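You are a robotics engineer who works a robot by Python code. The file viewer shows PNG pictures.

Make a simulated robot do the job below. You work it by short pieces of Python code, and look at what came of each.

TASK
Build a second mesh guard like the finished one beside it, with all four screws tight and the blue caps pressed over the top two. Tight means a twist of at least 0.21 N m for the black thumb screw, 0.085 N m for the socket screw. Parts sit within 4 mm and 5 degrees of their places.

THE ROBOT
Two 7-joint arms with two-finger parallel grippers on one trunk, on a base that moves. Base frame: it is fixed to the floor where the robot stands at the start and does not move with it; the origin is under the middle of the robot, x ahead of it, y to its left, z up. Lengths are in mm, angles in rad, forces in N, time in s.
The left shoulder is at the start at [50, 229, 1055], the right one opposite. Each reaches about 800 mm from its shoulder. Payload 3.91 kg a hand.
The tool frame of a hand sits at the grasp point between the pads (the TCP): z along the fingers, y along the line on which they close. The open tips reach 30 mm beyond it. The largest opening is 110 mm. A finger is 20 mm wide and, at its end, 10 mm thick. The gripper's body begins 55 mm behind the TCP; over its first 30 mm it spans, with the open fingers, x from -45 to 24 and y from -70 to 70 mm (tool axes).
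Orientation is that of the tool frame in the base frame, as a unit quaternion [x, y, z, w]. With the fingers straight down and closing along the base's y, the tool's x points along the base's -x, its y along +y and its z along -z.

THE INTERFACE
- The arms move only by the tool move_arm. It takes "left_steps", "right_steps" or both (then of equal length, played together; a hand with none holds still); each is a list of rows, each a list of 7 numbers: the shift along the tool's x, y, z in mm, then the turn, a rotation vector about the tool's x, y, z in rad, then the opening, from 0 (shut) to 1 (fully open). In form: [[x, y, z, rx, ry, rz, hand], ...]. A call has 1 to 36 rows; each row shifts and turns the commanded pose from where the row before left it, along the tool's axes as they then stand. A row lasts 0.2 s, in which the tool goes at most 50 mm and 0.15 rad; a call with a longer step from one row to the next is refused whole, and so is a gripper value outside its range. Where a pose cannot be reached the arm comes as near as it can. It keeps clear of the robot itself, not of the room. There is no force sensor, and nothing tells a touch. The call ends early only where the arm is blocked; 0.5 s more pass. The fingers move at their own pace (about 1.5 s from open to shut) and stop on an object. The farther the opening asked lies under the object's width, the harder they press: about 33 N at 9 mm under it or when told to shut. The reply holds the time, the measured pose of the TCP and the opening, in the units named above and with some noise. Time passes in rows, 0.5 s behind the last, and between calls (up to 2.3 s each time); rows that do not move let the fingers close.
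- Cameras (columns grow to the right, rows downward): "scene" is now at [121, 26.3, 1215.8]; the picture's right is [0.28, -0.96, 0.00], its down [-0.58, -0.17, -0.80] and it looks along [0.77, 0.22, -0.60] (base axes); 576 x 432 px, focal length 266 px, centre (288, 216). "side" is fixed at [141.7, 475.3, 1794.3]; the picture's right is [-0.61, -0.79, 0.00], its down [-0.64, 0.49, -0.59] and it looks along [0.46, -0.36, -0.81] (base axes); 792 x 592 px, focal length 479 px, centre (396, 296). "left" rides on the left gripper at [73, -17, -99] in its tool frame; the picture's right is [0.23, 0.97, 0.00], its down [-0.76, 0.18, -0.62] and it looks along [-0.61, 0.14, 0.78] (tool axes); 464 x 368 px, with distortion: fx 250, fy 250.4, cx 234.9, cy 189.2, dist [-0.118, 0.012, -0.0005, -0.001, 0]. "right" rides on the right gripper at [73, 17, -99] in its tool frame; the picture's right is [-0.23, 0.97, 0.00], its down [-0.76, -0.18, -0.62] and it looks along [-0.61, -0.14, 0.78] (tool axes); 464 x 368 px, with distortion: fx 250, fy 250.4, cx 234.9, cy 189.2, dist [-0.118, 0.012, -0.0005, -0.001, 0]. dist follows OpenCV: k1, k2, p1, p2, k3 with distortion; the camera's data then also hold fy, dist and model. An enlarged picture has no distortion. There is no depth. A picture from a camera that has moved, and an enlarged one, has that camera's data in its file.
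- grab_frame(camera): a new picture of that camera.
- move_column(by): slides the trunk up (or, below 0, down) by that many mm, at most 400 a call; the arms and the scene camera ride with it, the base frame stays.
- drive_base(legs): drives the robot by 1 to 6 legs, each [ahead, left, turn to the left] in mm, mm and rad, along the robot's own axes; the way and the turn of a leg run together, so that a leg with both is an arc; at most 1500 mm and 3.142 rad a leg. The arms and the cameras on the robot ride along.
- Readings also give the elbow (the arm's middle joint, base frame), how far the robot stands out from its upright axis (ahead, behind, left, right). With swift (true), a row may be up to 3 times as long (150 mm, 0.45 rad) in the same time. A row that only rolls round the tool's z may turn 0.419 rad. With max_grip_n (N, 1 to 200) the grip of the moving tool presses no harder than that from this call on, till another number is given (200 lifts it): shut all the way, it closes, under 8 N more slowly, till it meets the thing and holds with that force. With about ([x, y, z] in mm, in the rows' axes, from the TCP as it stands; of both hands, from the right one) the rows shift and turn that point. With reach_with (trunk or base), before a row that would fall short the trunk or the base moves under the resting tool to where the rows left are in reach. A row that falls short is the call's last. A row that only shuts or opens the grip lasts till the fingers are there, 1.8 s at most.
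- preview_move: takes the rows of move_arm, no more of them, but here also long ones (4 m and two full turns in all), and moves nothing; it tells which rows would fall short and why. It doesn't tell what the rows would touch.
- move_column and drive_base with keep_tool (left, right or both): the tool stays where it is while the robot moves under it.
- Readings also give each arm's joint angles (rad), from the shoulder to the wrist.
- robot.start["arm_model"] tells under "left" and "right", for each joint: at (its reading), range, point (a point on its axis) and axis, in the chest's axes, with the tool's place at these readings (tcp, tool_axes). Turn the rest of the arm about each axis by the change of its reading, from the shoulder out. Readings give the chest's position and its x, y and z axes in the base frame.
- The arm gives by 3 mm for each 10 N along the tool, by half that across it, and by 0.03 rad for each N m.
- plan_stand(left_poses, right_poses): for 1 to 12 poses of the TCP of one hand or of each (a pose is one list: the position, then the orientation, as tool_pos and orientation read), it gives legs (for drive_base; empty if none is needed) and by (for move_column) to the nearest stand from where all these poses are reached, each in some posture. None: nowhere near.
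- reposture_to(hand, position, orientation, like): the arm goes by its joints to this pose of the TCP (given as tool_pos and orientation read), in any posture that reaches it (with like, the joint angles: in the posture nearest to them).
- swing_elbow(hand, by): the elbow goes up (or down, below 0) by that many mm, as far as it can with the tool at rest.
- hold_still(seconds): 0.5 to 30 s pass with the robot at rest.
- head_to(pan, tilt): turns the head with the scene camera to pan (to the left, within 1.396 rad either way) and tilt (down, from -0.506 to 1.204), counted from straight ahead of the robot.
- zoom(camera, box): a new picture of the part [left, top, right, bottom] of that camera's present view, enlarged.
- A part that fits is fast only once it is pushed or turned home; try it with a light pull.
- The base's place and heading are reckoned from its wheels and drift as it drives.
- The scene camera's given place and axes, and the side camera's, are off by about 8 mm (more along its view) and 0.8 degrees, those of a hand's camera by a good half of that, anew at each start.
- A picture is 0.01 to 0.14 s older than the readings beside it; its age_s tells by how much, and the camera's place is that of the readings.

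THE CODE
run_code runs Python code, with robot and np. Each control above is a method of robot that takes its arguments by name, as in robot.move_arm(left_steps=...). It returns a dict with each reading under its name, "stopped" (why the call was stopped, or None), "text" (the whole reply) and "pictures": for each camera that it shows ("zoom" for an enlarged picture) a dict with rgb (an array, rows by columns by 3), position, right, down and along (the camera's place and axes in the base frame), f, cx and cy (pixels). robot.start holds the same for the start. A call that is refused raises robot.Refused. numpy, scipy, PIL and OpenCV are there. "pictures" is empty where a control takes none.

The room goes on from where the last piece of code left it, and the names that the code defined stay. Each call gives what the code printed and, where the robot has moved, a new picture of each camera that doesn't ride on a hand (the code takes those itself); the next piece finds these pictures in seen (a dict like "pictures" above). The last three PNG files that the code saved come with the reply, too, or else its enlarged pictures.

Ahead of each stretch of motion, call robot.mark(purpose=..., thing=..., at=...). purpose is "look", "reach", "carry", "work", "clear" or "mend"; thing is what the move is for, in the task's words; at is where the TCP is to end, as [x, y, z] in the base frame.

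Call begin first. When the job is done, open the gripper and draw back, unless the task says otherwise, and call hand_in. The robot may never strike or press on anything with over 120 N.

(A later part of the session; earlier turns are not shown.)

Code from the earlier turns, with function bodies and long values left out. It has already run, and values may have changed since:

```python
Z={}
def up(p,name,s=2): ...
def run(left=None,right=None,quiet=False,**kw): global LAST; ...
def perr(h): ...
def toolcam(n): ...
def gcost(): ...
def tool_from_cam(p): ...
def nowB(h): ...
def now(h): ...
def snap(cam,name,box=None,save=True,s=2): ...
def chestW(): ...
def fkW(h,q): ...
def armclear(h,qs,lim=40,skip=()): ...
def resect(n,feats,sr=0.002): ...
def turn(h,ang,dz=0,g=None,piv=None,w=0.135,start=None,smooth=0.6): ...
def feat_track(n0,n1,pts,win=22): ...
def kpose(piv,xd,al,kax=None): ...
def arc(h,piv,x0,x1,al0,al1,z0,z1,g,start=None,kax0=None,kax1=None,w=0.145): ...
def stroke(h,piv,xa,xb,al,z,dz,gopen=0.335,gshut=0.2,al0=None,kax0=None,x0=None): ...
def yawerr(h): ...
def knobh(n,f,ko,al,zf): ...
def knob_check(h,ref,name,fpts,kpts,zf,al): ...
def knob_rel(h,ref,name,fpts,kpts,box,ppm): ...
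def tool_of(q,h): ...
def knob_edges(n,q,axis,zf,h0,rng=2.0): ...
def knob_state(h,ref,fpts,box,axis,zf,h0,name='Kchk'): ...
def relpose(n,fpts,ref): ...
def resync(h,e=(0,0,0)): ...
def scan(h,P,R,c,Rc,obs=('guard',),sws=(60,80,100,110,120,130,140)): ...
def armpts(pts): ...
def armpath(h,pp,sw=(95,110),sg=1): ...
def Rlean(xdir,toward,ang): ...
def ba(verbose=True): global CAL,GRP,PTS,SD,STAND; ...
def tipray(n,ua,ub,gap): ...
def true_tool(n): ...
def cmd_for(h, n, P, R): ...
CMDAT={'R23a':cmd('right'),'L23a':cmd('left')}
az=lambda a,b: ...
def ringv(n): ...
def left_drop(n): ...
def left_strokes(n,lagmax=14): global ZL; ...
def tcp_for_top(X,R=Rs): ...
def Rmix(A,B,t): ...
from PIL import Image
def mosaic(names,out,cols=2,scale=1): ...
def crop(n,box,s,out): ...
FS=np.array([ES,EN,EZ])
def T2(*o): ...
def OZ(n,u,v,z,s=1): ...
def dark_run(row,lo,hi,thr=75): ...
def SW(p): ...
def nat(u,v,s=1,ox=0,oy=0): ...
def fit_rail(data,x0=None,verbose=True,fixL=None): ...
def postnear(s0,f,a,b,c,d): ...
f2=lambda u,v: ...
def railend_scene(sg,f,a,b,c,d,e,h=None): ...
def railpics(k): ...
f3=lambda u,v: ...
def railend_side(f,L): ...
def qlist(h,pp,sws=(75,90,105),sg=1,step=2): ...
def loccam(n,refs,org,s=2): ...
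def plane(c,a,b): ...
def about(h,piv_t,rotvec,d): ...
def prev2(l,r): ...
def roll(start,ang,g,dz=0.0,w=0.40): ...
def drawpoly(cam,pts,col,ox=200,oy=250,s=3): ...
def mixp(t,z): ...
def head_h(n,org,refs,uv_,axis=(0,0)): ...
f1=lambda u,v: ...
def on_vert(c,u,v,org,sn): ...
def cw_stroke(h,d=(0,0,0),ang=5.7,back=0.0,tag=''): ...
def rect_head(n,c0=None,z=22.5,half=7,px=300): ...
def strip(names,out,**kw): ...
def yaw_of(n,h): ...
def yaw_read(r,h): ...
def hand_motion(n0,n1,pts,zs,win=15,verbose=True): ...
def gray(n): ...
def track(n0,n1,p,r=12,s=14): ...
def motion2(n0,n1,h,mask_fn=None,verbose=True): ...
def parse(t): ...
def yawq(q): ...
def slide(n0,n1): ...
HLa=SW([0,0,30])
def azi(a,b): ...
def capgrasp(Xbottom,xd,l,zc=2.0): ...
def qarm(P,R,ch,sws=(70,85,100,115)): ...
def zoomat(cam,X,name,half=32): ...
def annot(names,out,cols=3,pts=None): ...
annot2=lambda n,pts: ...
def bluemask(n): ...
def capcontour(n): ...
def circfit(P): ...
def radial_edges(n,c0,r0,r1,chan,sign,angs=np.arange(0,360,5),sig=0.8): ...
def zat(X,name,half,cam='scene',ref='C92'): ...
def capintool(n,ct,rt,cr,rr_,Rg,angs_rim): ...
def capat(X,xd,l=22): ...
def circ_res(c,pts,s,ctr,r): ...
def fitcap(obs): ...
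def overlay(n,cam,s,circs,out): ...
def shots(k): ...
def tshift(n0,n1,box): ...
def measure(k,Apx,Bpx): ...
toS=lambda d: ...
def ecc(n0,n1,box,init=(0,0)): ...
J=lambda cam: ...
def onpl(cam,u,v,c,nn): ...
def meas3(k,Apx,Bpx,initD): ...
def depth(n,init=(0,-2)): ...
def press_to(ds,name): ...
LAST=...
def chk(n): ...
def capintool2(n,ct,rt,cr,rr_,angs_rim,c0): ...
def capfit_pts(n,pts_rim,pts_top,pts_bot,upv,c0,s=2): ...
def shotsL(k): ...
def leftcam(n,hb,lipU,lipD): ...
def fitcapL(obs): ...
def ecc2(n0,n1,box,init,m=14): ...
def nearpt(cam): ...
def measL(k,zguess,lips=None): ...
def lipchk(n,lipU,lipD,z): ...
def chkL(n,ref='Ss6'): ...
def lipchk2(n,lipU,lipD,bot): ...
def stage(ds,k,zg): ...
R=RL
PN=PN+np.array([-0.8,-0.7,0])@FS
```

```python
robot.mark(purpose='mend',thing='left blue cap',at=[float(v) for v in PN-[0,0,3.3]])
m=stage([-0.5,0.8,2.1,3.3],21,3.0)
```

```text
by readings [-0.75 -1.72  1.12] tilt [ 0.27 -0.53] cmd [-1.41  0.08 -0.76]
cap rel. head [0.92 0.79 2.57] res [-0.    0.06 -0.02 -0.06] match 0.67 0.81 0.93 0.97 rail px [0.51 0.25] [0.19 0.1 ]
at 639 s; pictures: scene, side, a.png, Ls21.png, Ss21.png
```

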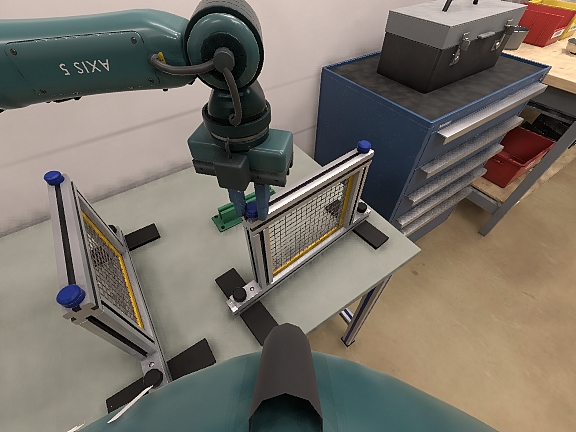

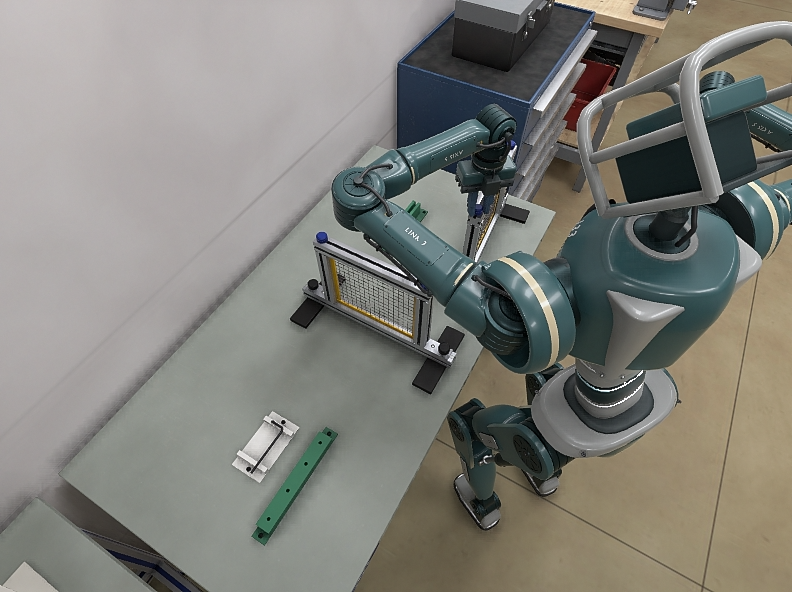

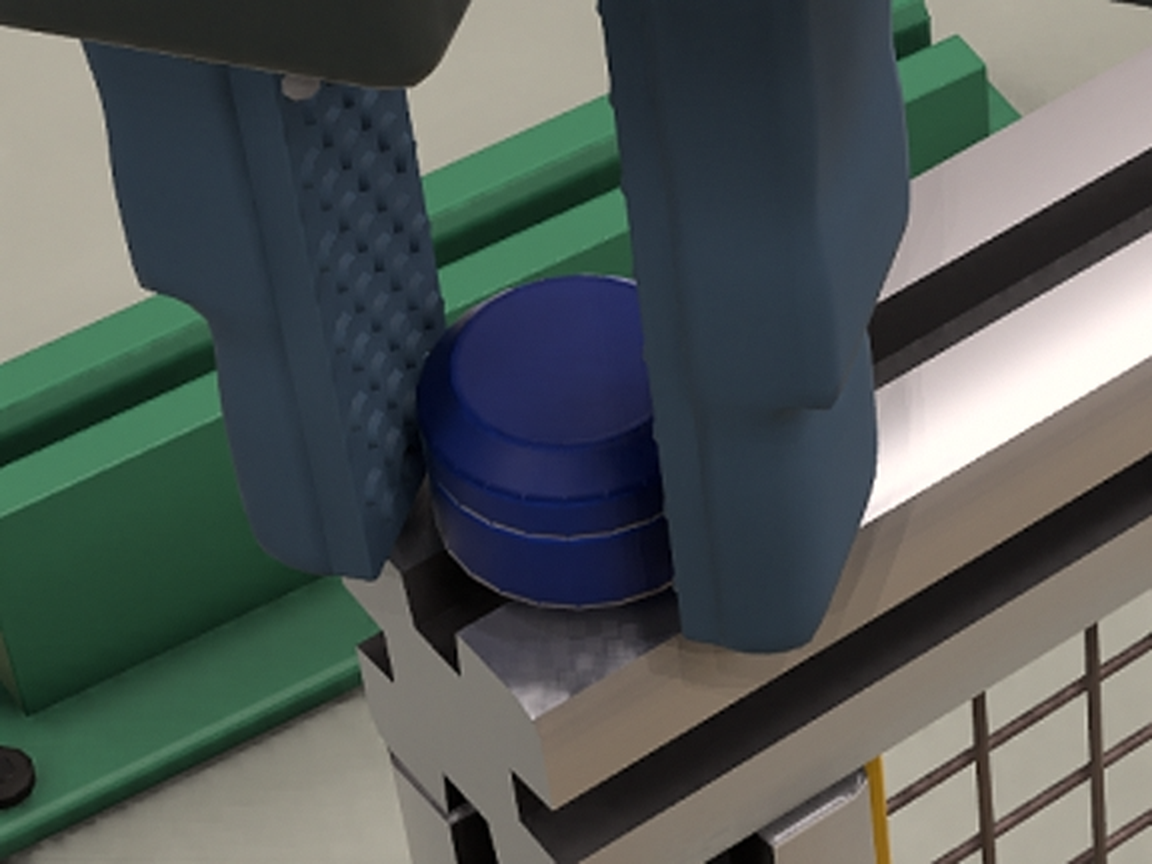

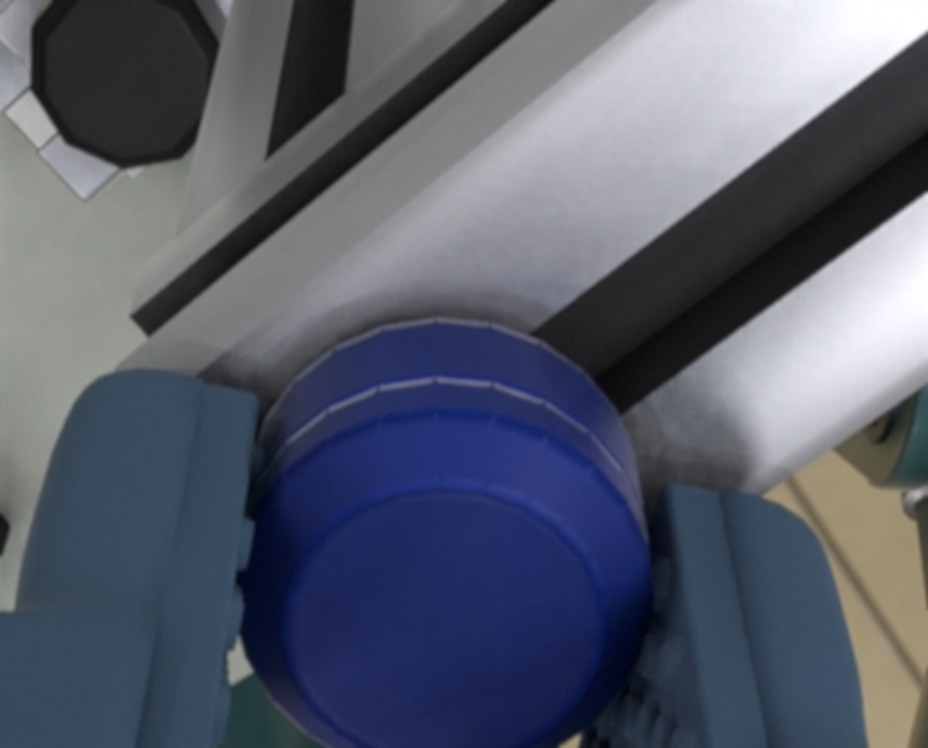

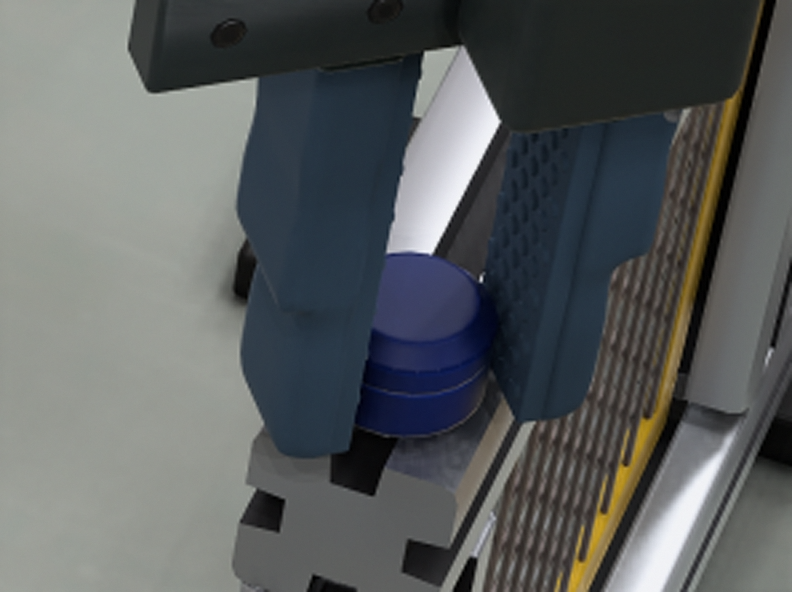

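```python
robot.mark(purpose='work',thing='left blue cap',at=[float(v) for v in PN-[0,0,6.2]])
def slip(k,ref=21):
    d,mm=ecc2('Ls%d'%ref,'Ls%d'%k,(170,180,280,260),(0,0),m=20); f,mf=ecc2('Ls%d'%ref,'Ls%d'%k,(30,200,110,300),(0,0),m=10)
    h,mh=ecc2('Ss%d'%ref,'Ss%d'%k,(200,14,260,54),(0,0),m=12) if False else (0,0)
    g,mg=ecc2('Ss%d'%ref,'Ss%d'%k,(520,200,640,330),(-2,10),m=16)
    c,mc=ecc2('Ss%d'%ref,'Ss%d'%k,(385,260,480,430),(-2,8),m=16)
    print('   hand cam: cap px',d.round(1),mm,'finger',f.round(1),'| side: finger px',g.round(1),mg,'cap px',c.round(1),mc)
for k,ds,zg in [(22,[5,7,8.7],0.9),(23,[10.5,12.4],0.6)]:
    stage(ds,k,zg); slip(k)
```

```text
by readings [-0.9  -1.25 -0.58] tilt [ 0.05 -0.55] cmd [-1.41  0.08 -6.16]
cap rel. head [0.88 0.78 0.81] res [-0.    0.07 -0.02 -0.07] match 0.65 0.79 0.92 0.96 rail px [ 0.55 -0.59] [0.21 0.11]
   hand cam: cap px [-0. -0.] 0.98 finger [-0.1 -0.1] | side: finger px [-1.9 10.1] 0.88 cap px [-1.4  9.2] 0.9
by readings [-0.84 -0.28 -1.26] tilt [-0.06 -0.54] cmd [-1.41  0.08 -9.86]
cap rel. head [0.74 0.95 0.41] res [-0.    0.05 -0.01 -0.05] match 0.64 0.78 0.92 0.96 rail px [ 1.24 -1.88] [0.22 0.17]
   hand cam: cap px [-0.1  0. ] 0.98 finger [-0.1 -0.1] | side: finger px [-3.1 12.2] 0.88 cap px [-4.  11.6] 0.88
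at 640 s; pictures: scene, side, a.png, Ls23.png, Ss23.png
```

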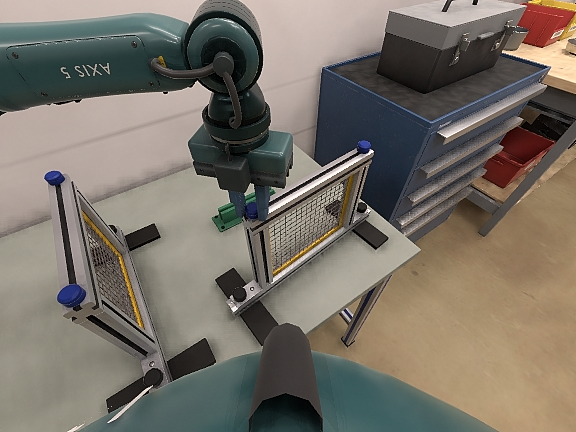

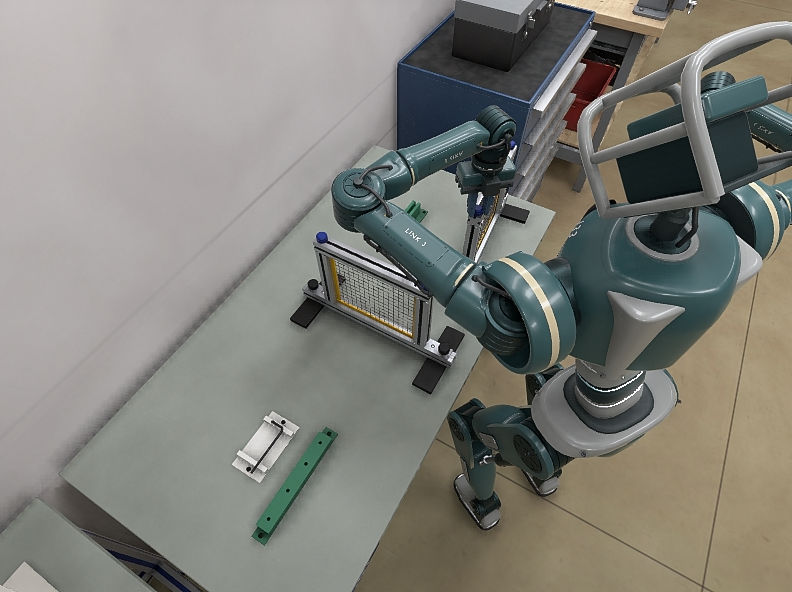

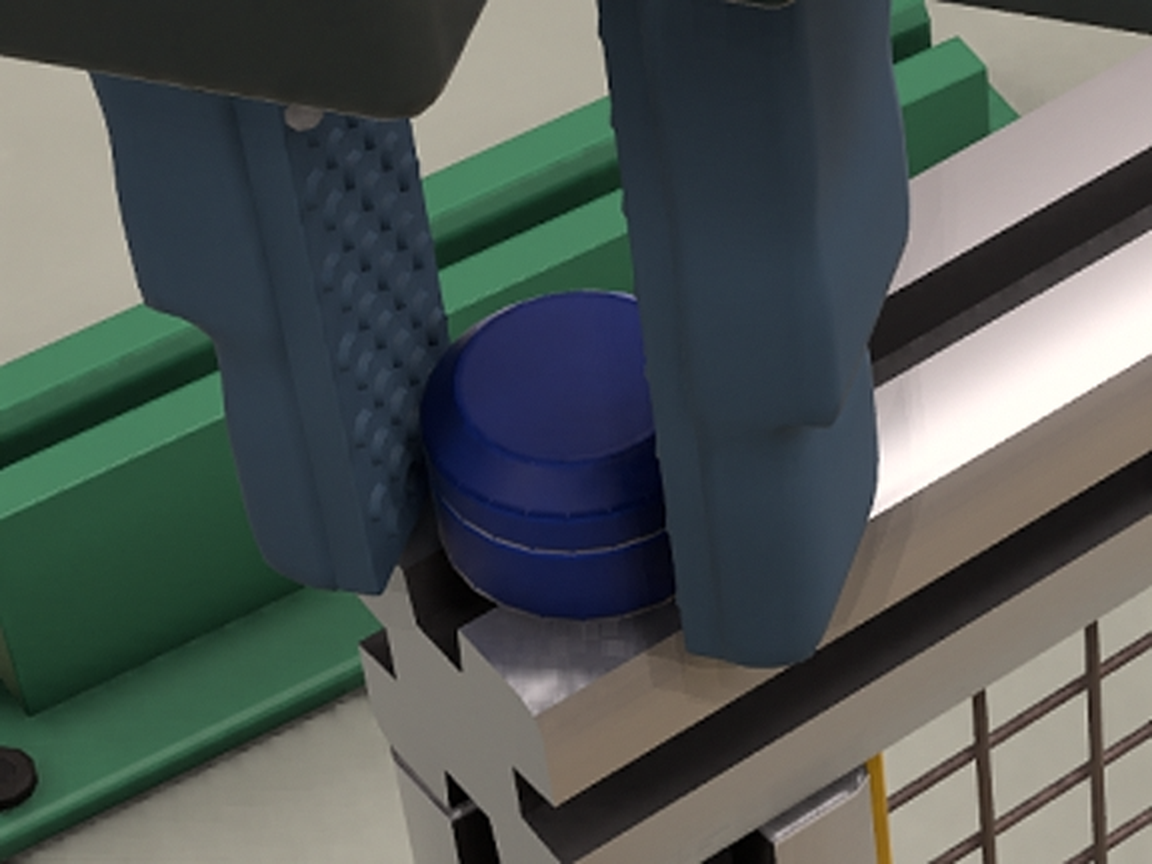

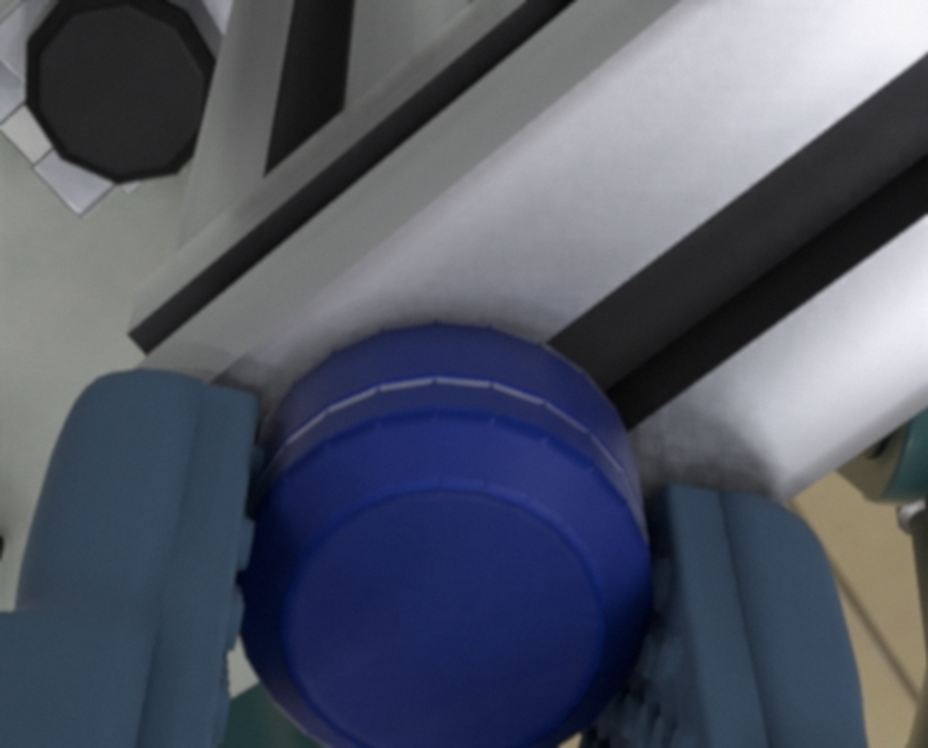

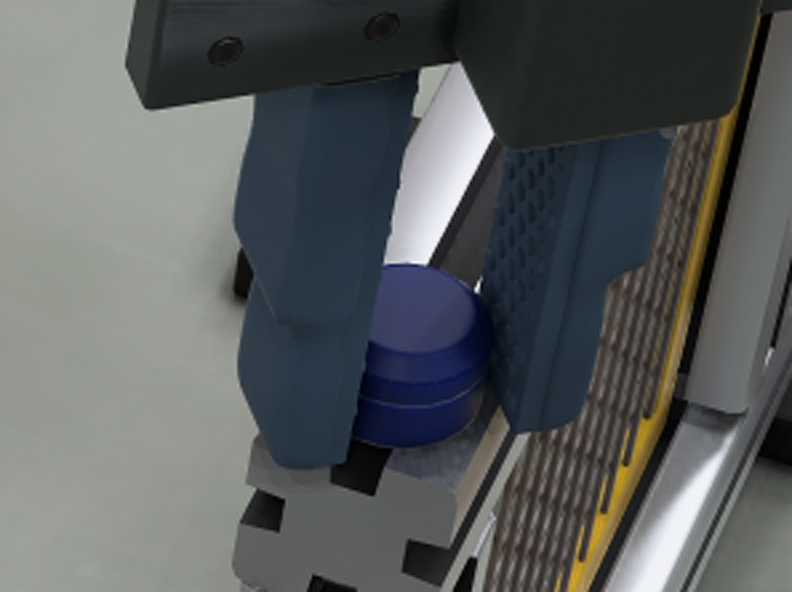

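```python
stage([14.5,16.6],24,0.1); slip(24)
```

```text
by readings [-1.21 -0.79 -2.87] tilt [-0.21 -0.63] cmd [ -1.41   0.08 -14.06]
cap rel. head [0.74 0.98 0.43] res [-0.    0.07 -0.02 -0.07] match 0.65 0.78 0.92 0.93 rail px [ 1.79 -2.74] [0.25 0.15]
   hand cam: cap px [-0.2  6.3] 0.94 finger [ 0.  -0.7] | side: finger px [-5.  21.3] 0.9 cap px [-4.  11.5] 0.88
at 641 s; pictures: scene, side, a.png, Ls24.png, Ss24.png
```

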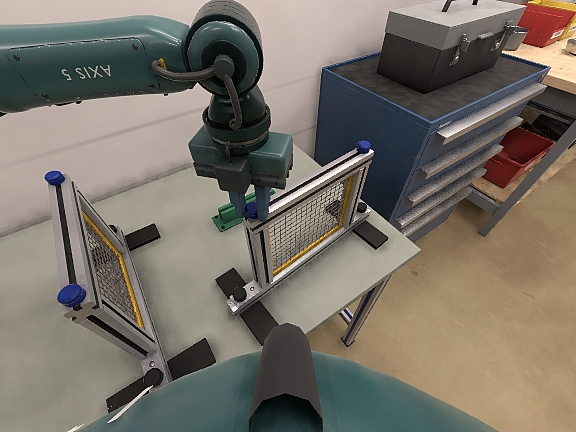

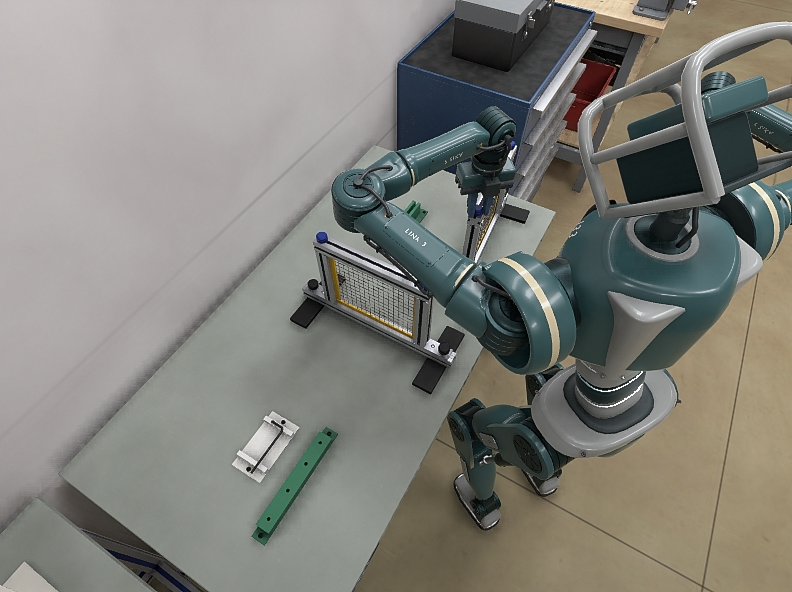

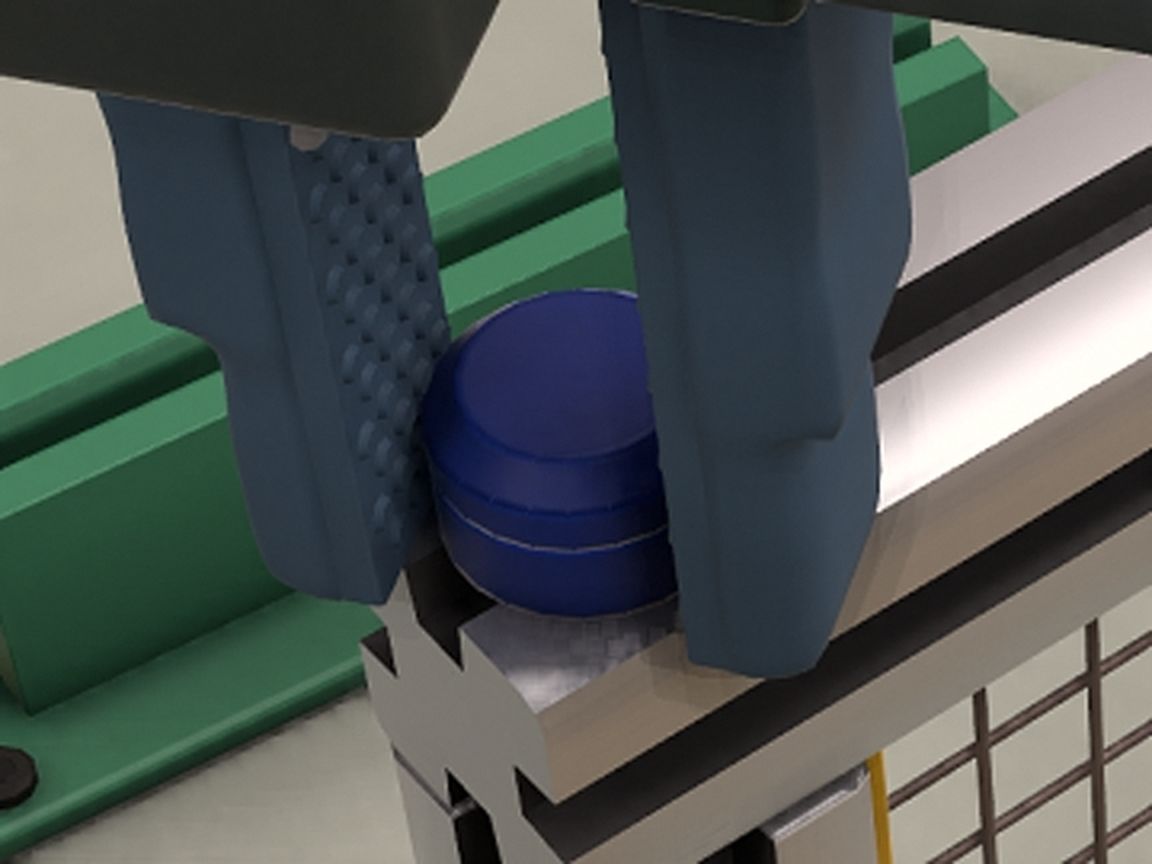

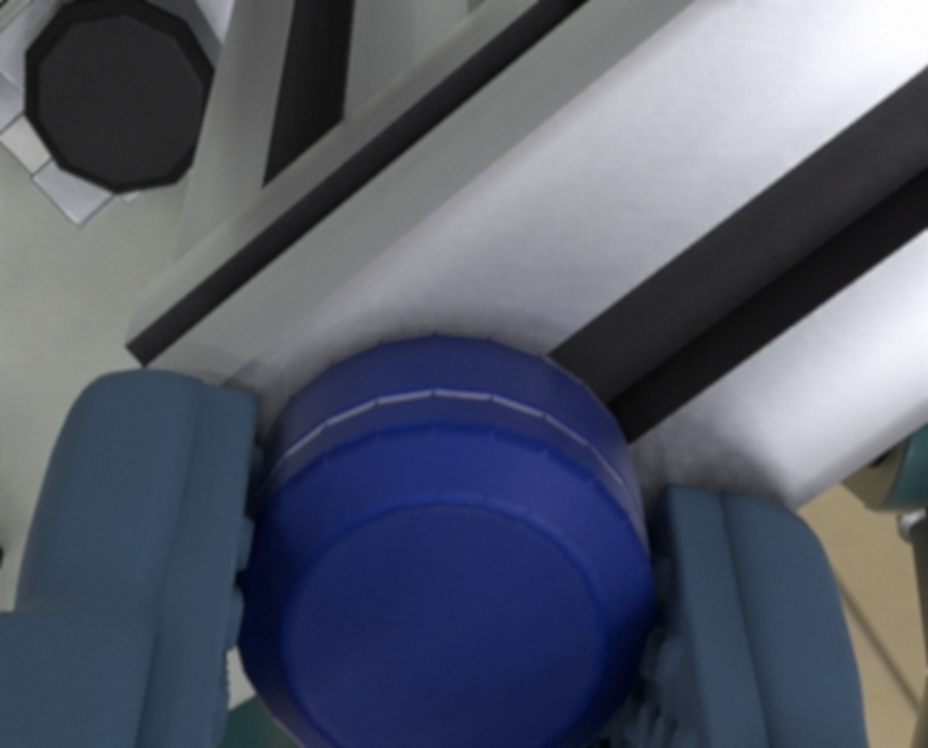

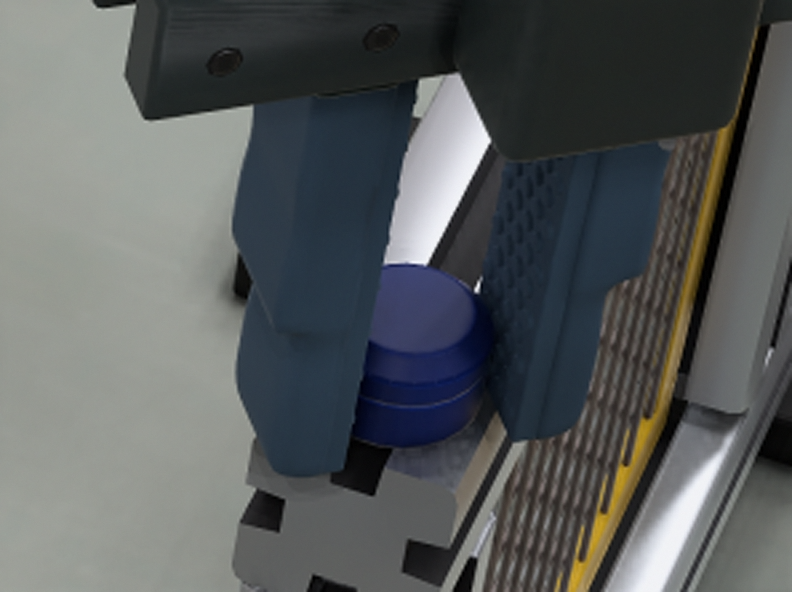

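```python
def crop(n,box,s):
    im=Image.fromarray(Z[n]['rgb']).crop(box); im=im.resize((im.width*s,im.height*s),Image.BICUBIC)
    from PIL import ImageDraw
    ImageDraw.Draw(im).text((4,4),n,fill=(255,255,0)); return im
def grid(ims,cols,out):
    w=max(i.width for i in ims);h=max(i.height for i in ims);rows=int(np.ceil(len(ims)/cols))
    M=Image.new('RGB',(w*cols,h*rows))
    for k,im in enumerate(ims): M.paste(im,((k%cols)*w,(k//cols)*h))
    M.save(out)
ks=[3,4,5,6,9,10,22,23,24]
grid([crop('Cs%d'%k,(190,200,370,340),3) for k in ks],3,'m.png')
grid([crop('Ls%d'%k,(100,130,360,290),2) for k in ks],3,'m2.png')
snap('scene','Fin1',[45,277,95,314.5],save=False); up(Z['Fin1'],'fin.png',2)
```

```text
at 641 s; pictures: m.png, m2.png, fin.png
```

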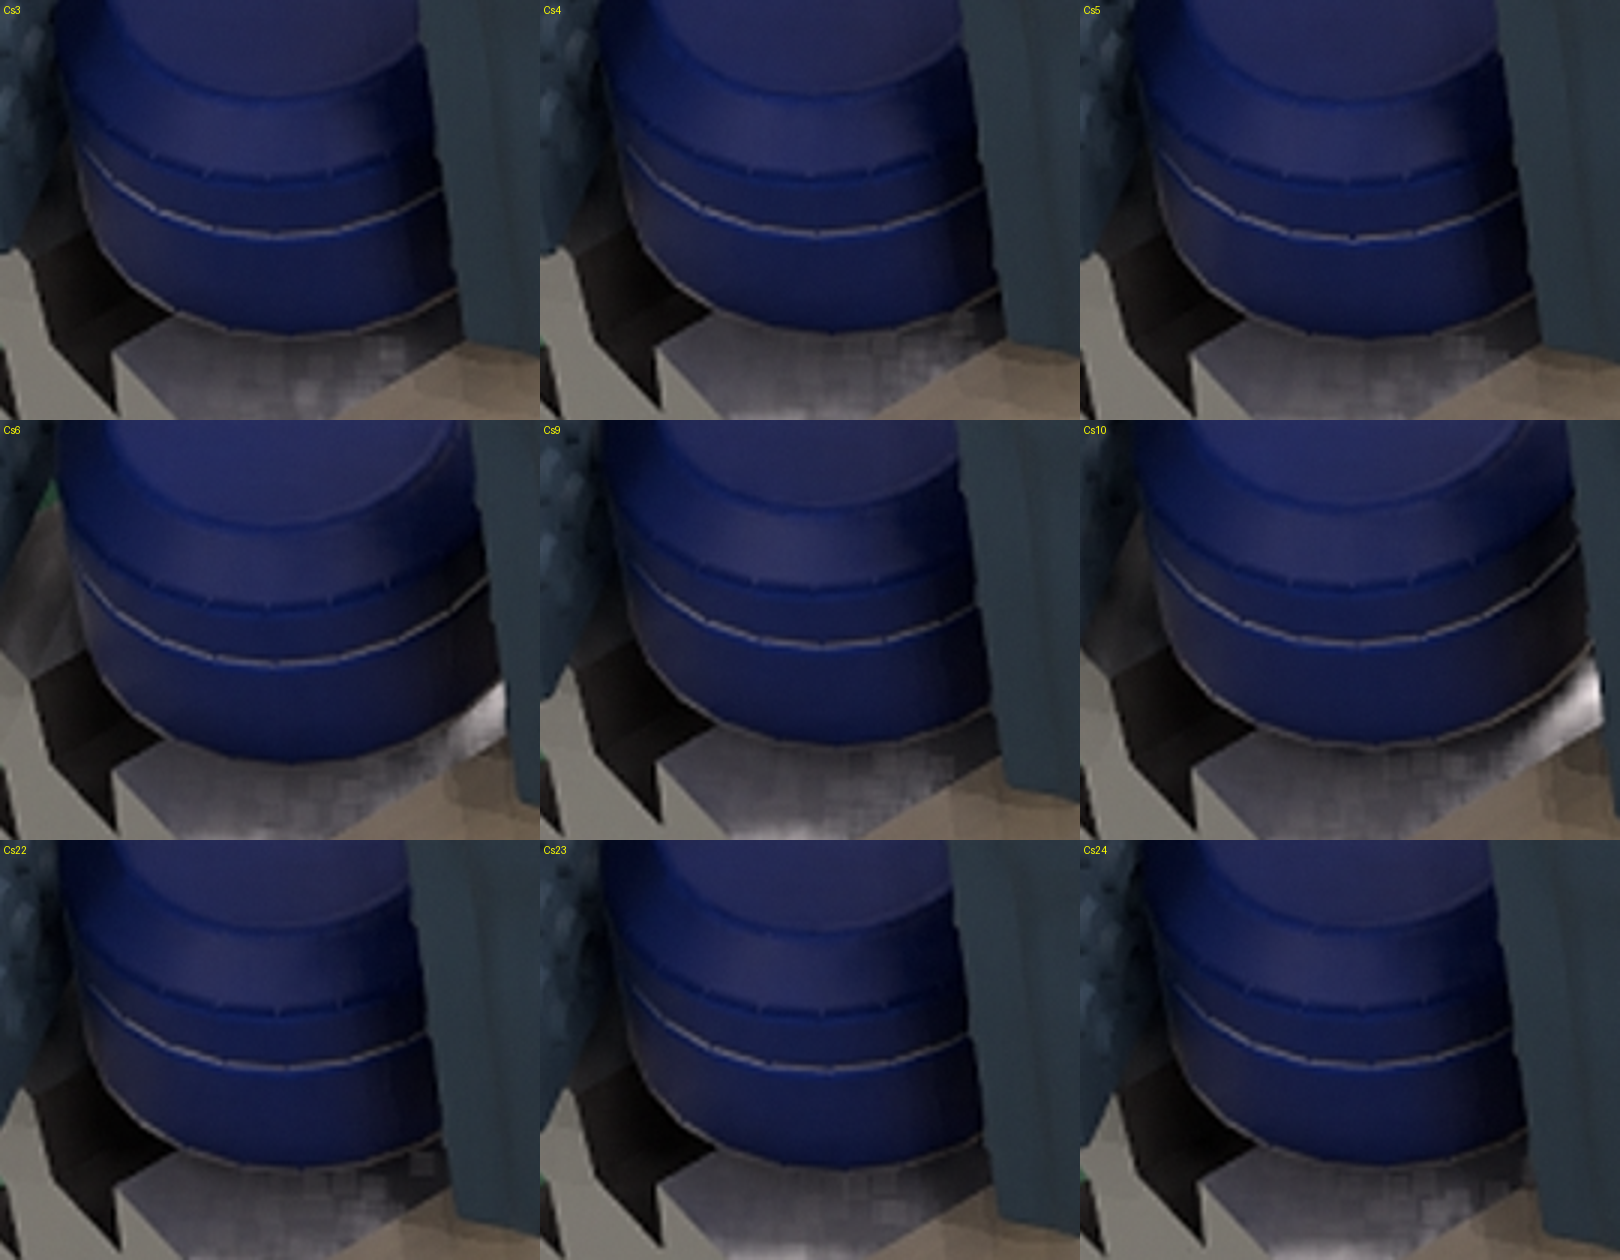

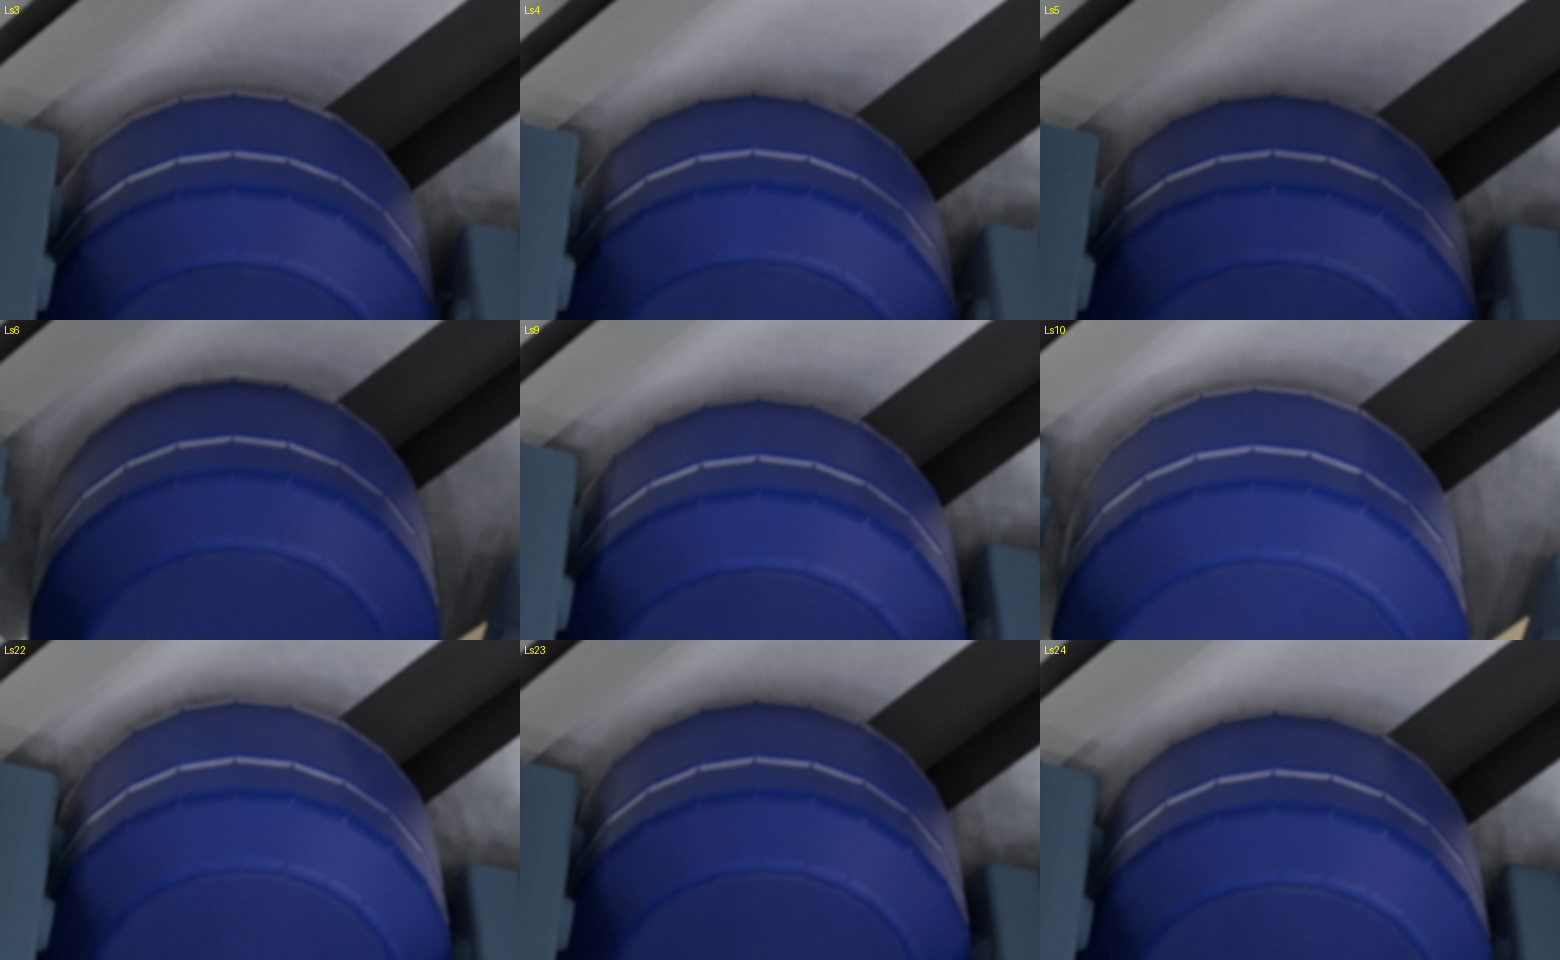

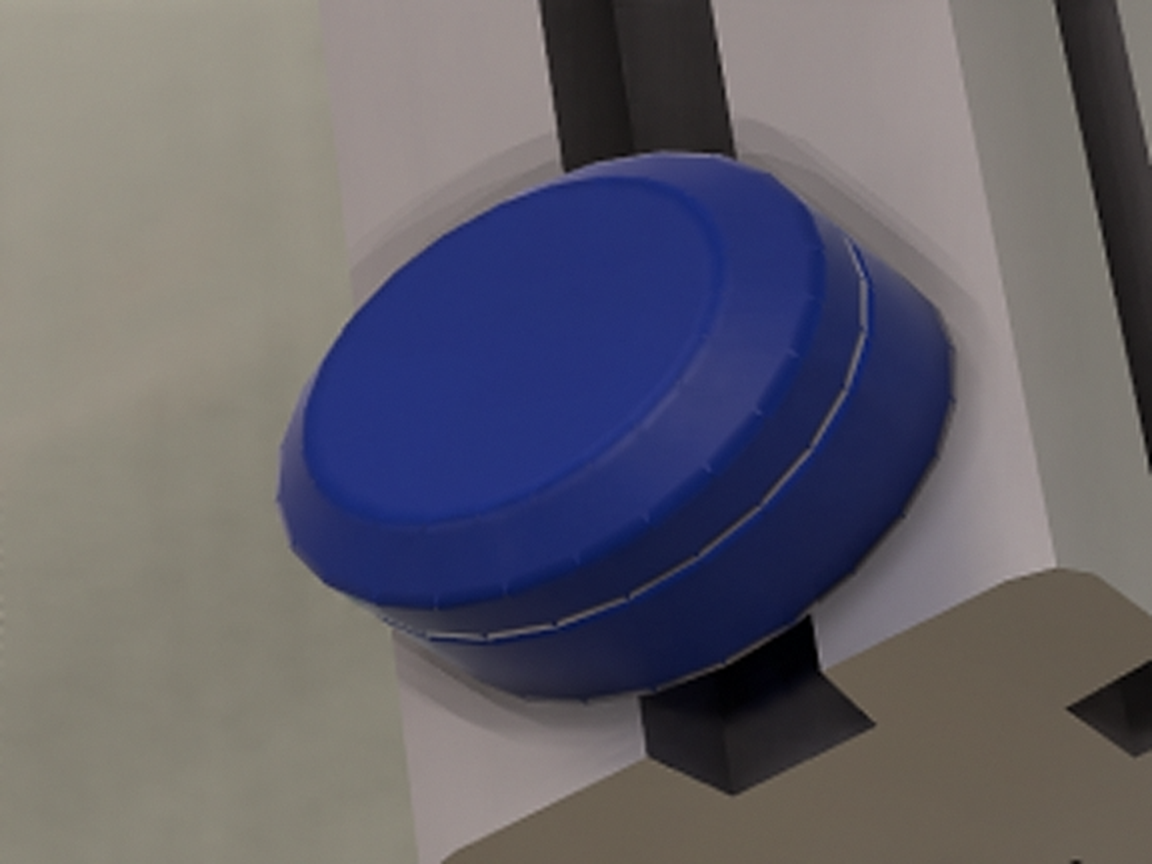

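```python
robot.mark(purpose='clear',thing='left blue cap',at=[float(v) for v in PN-[0,0,5.0]])
run(left=[(PN-[0,0,d],R,g) for d,g in [(13,0),(10,0),(8.2,0),(8.0,0.28),(8.0,0.28),(6.5,0.28),(5,0.28)]],quiet=True)
shotsL(25); measL(25,0.5); print(LAST['left_finger_gap'])
```

```text
by readings [ 0.19 -2.41 -1.32] tilt [ 0.25 -0.16] cmd [-1.41  0.08 -2.46]
cap rel. head [ 0.84  0.99 -0.27] res [-0.    0.05 -0.01 -0.05] match 0.77 0.86 0.92 0.94 rail px [-1.12 -0.58] [0.23 0.15]
31.0
at 643 s; pictures: scene, side, a.png, Ls25.png, Ss25.png
```

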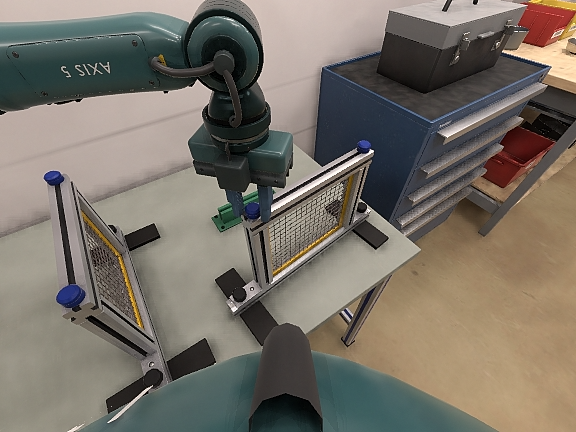

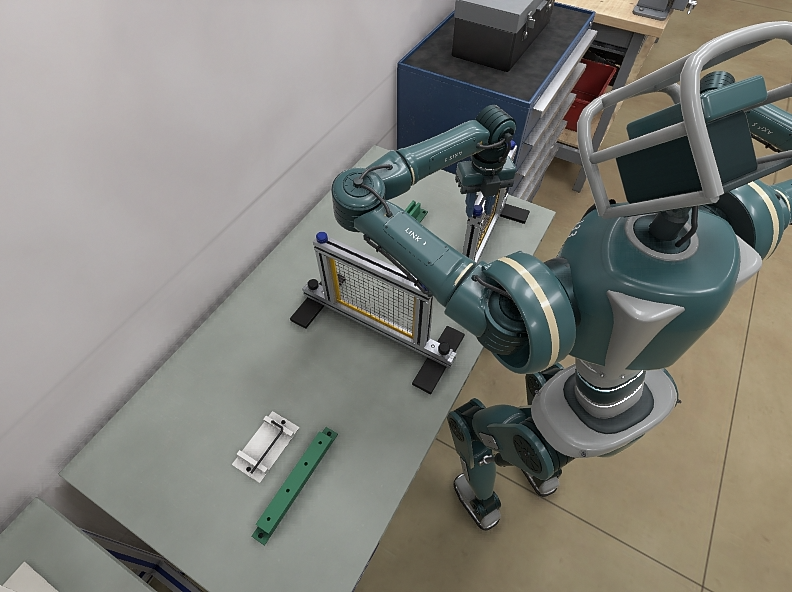

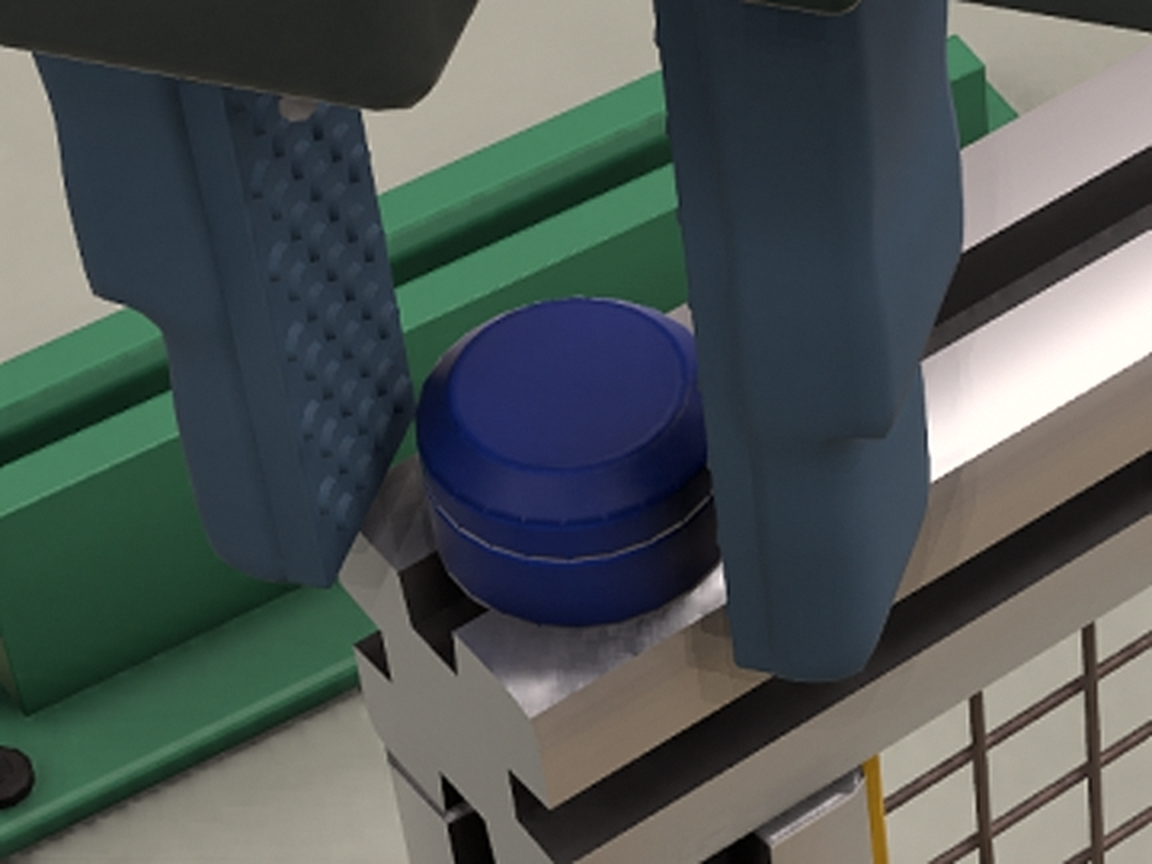

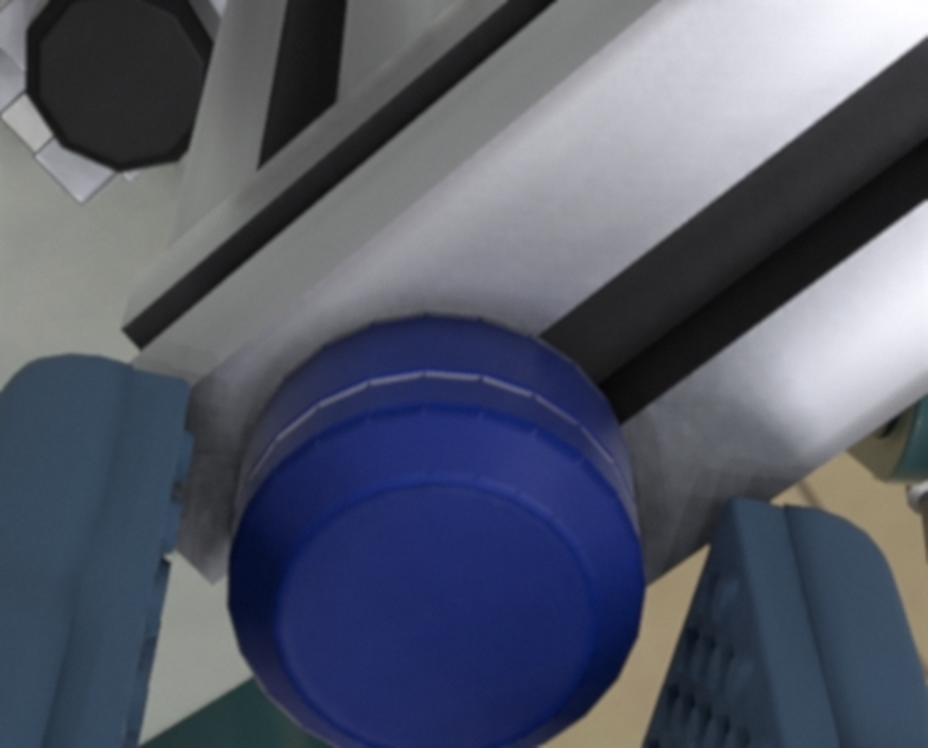

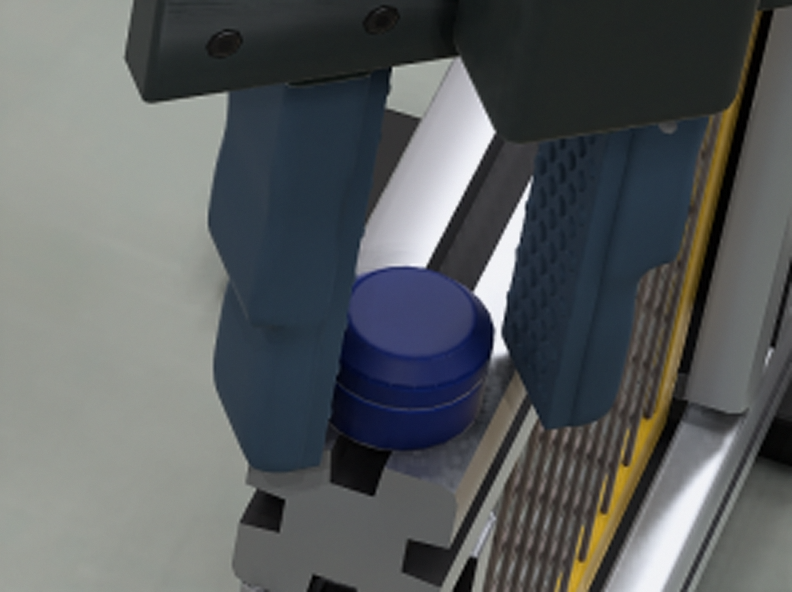

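```python
robot.mark(purpose='work',thing='left blue cap',at=[float(v) for v in PN+[0,0,0.5]])
Pq=PN-0.5*R[:,1]-[0,0,3.5]
run(left=[(Pq,R,0.28),(Pq,R,0.0)],quiet=True,max_grip_n=4)
shotsL(26); measL(26,-0.2); print(LAST['left_finger_gap'])
```

```text
by readings [-2.31 -1.78  0.25] tilt [ 0.22 -0.17] cmd [-1.71  0.48 -0.96]
cap rel. head [ 0.74  0.99 -0.18] res [-0.    0.07 -0.02 -0.07] match 0.65 0.83 0.92 0.97 rail px [-1.1  -0.23] [0.2  0.09]
23.6
at 644 s; pictures: scene, side, a.png, Ls26.png, Ss26.png
```

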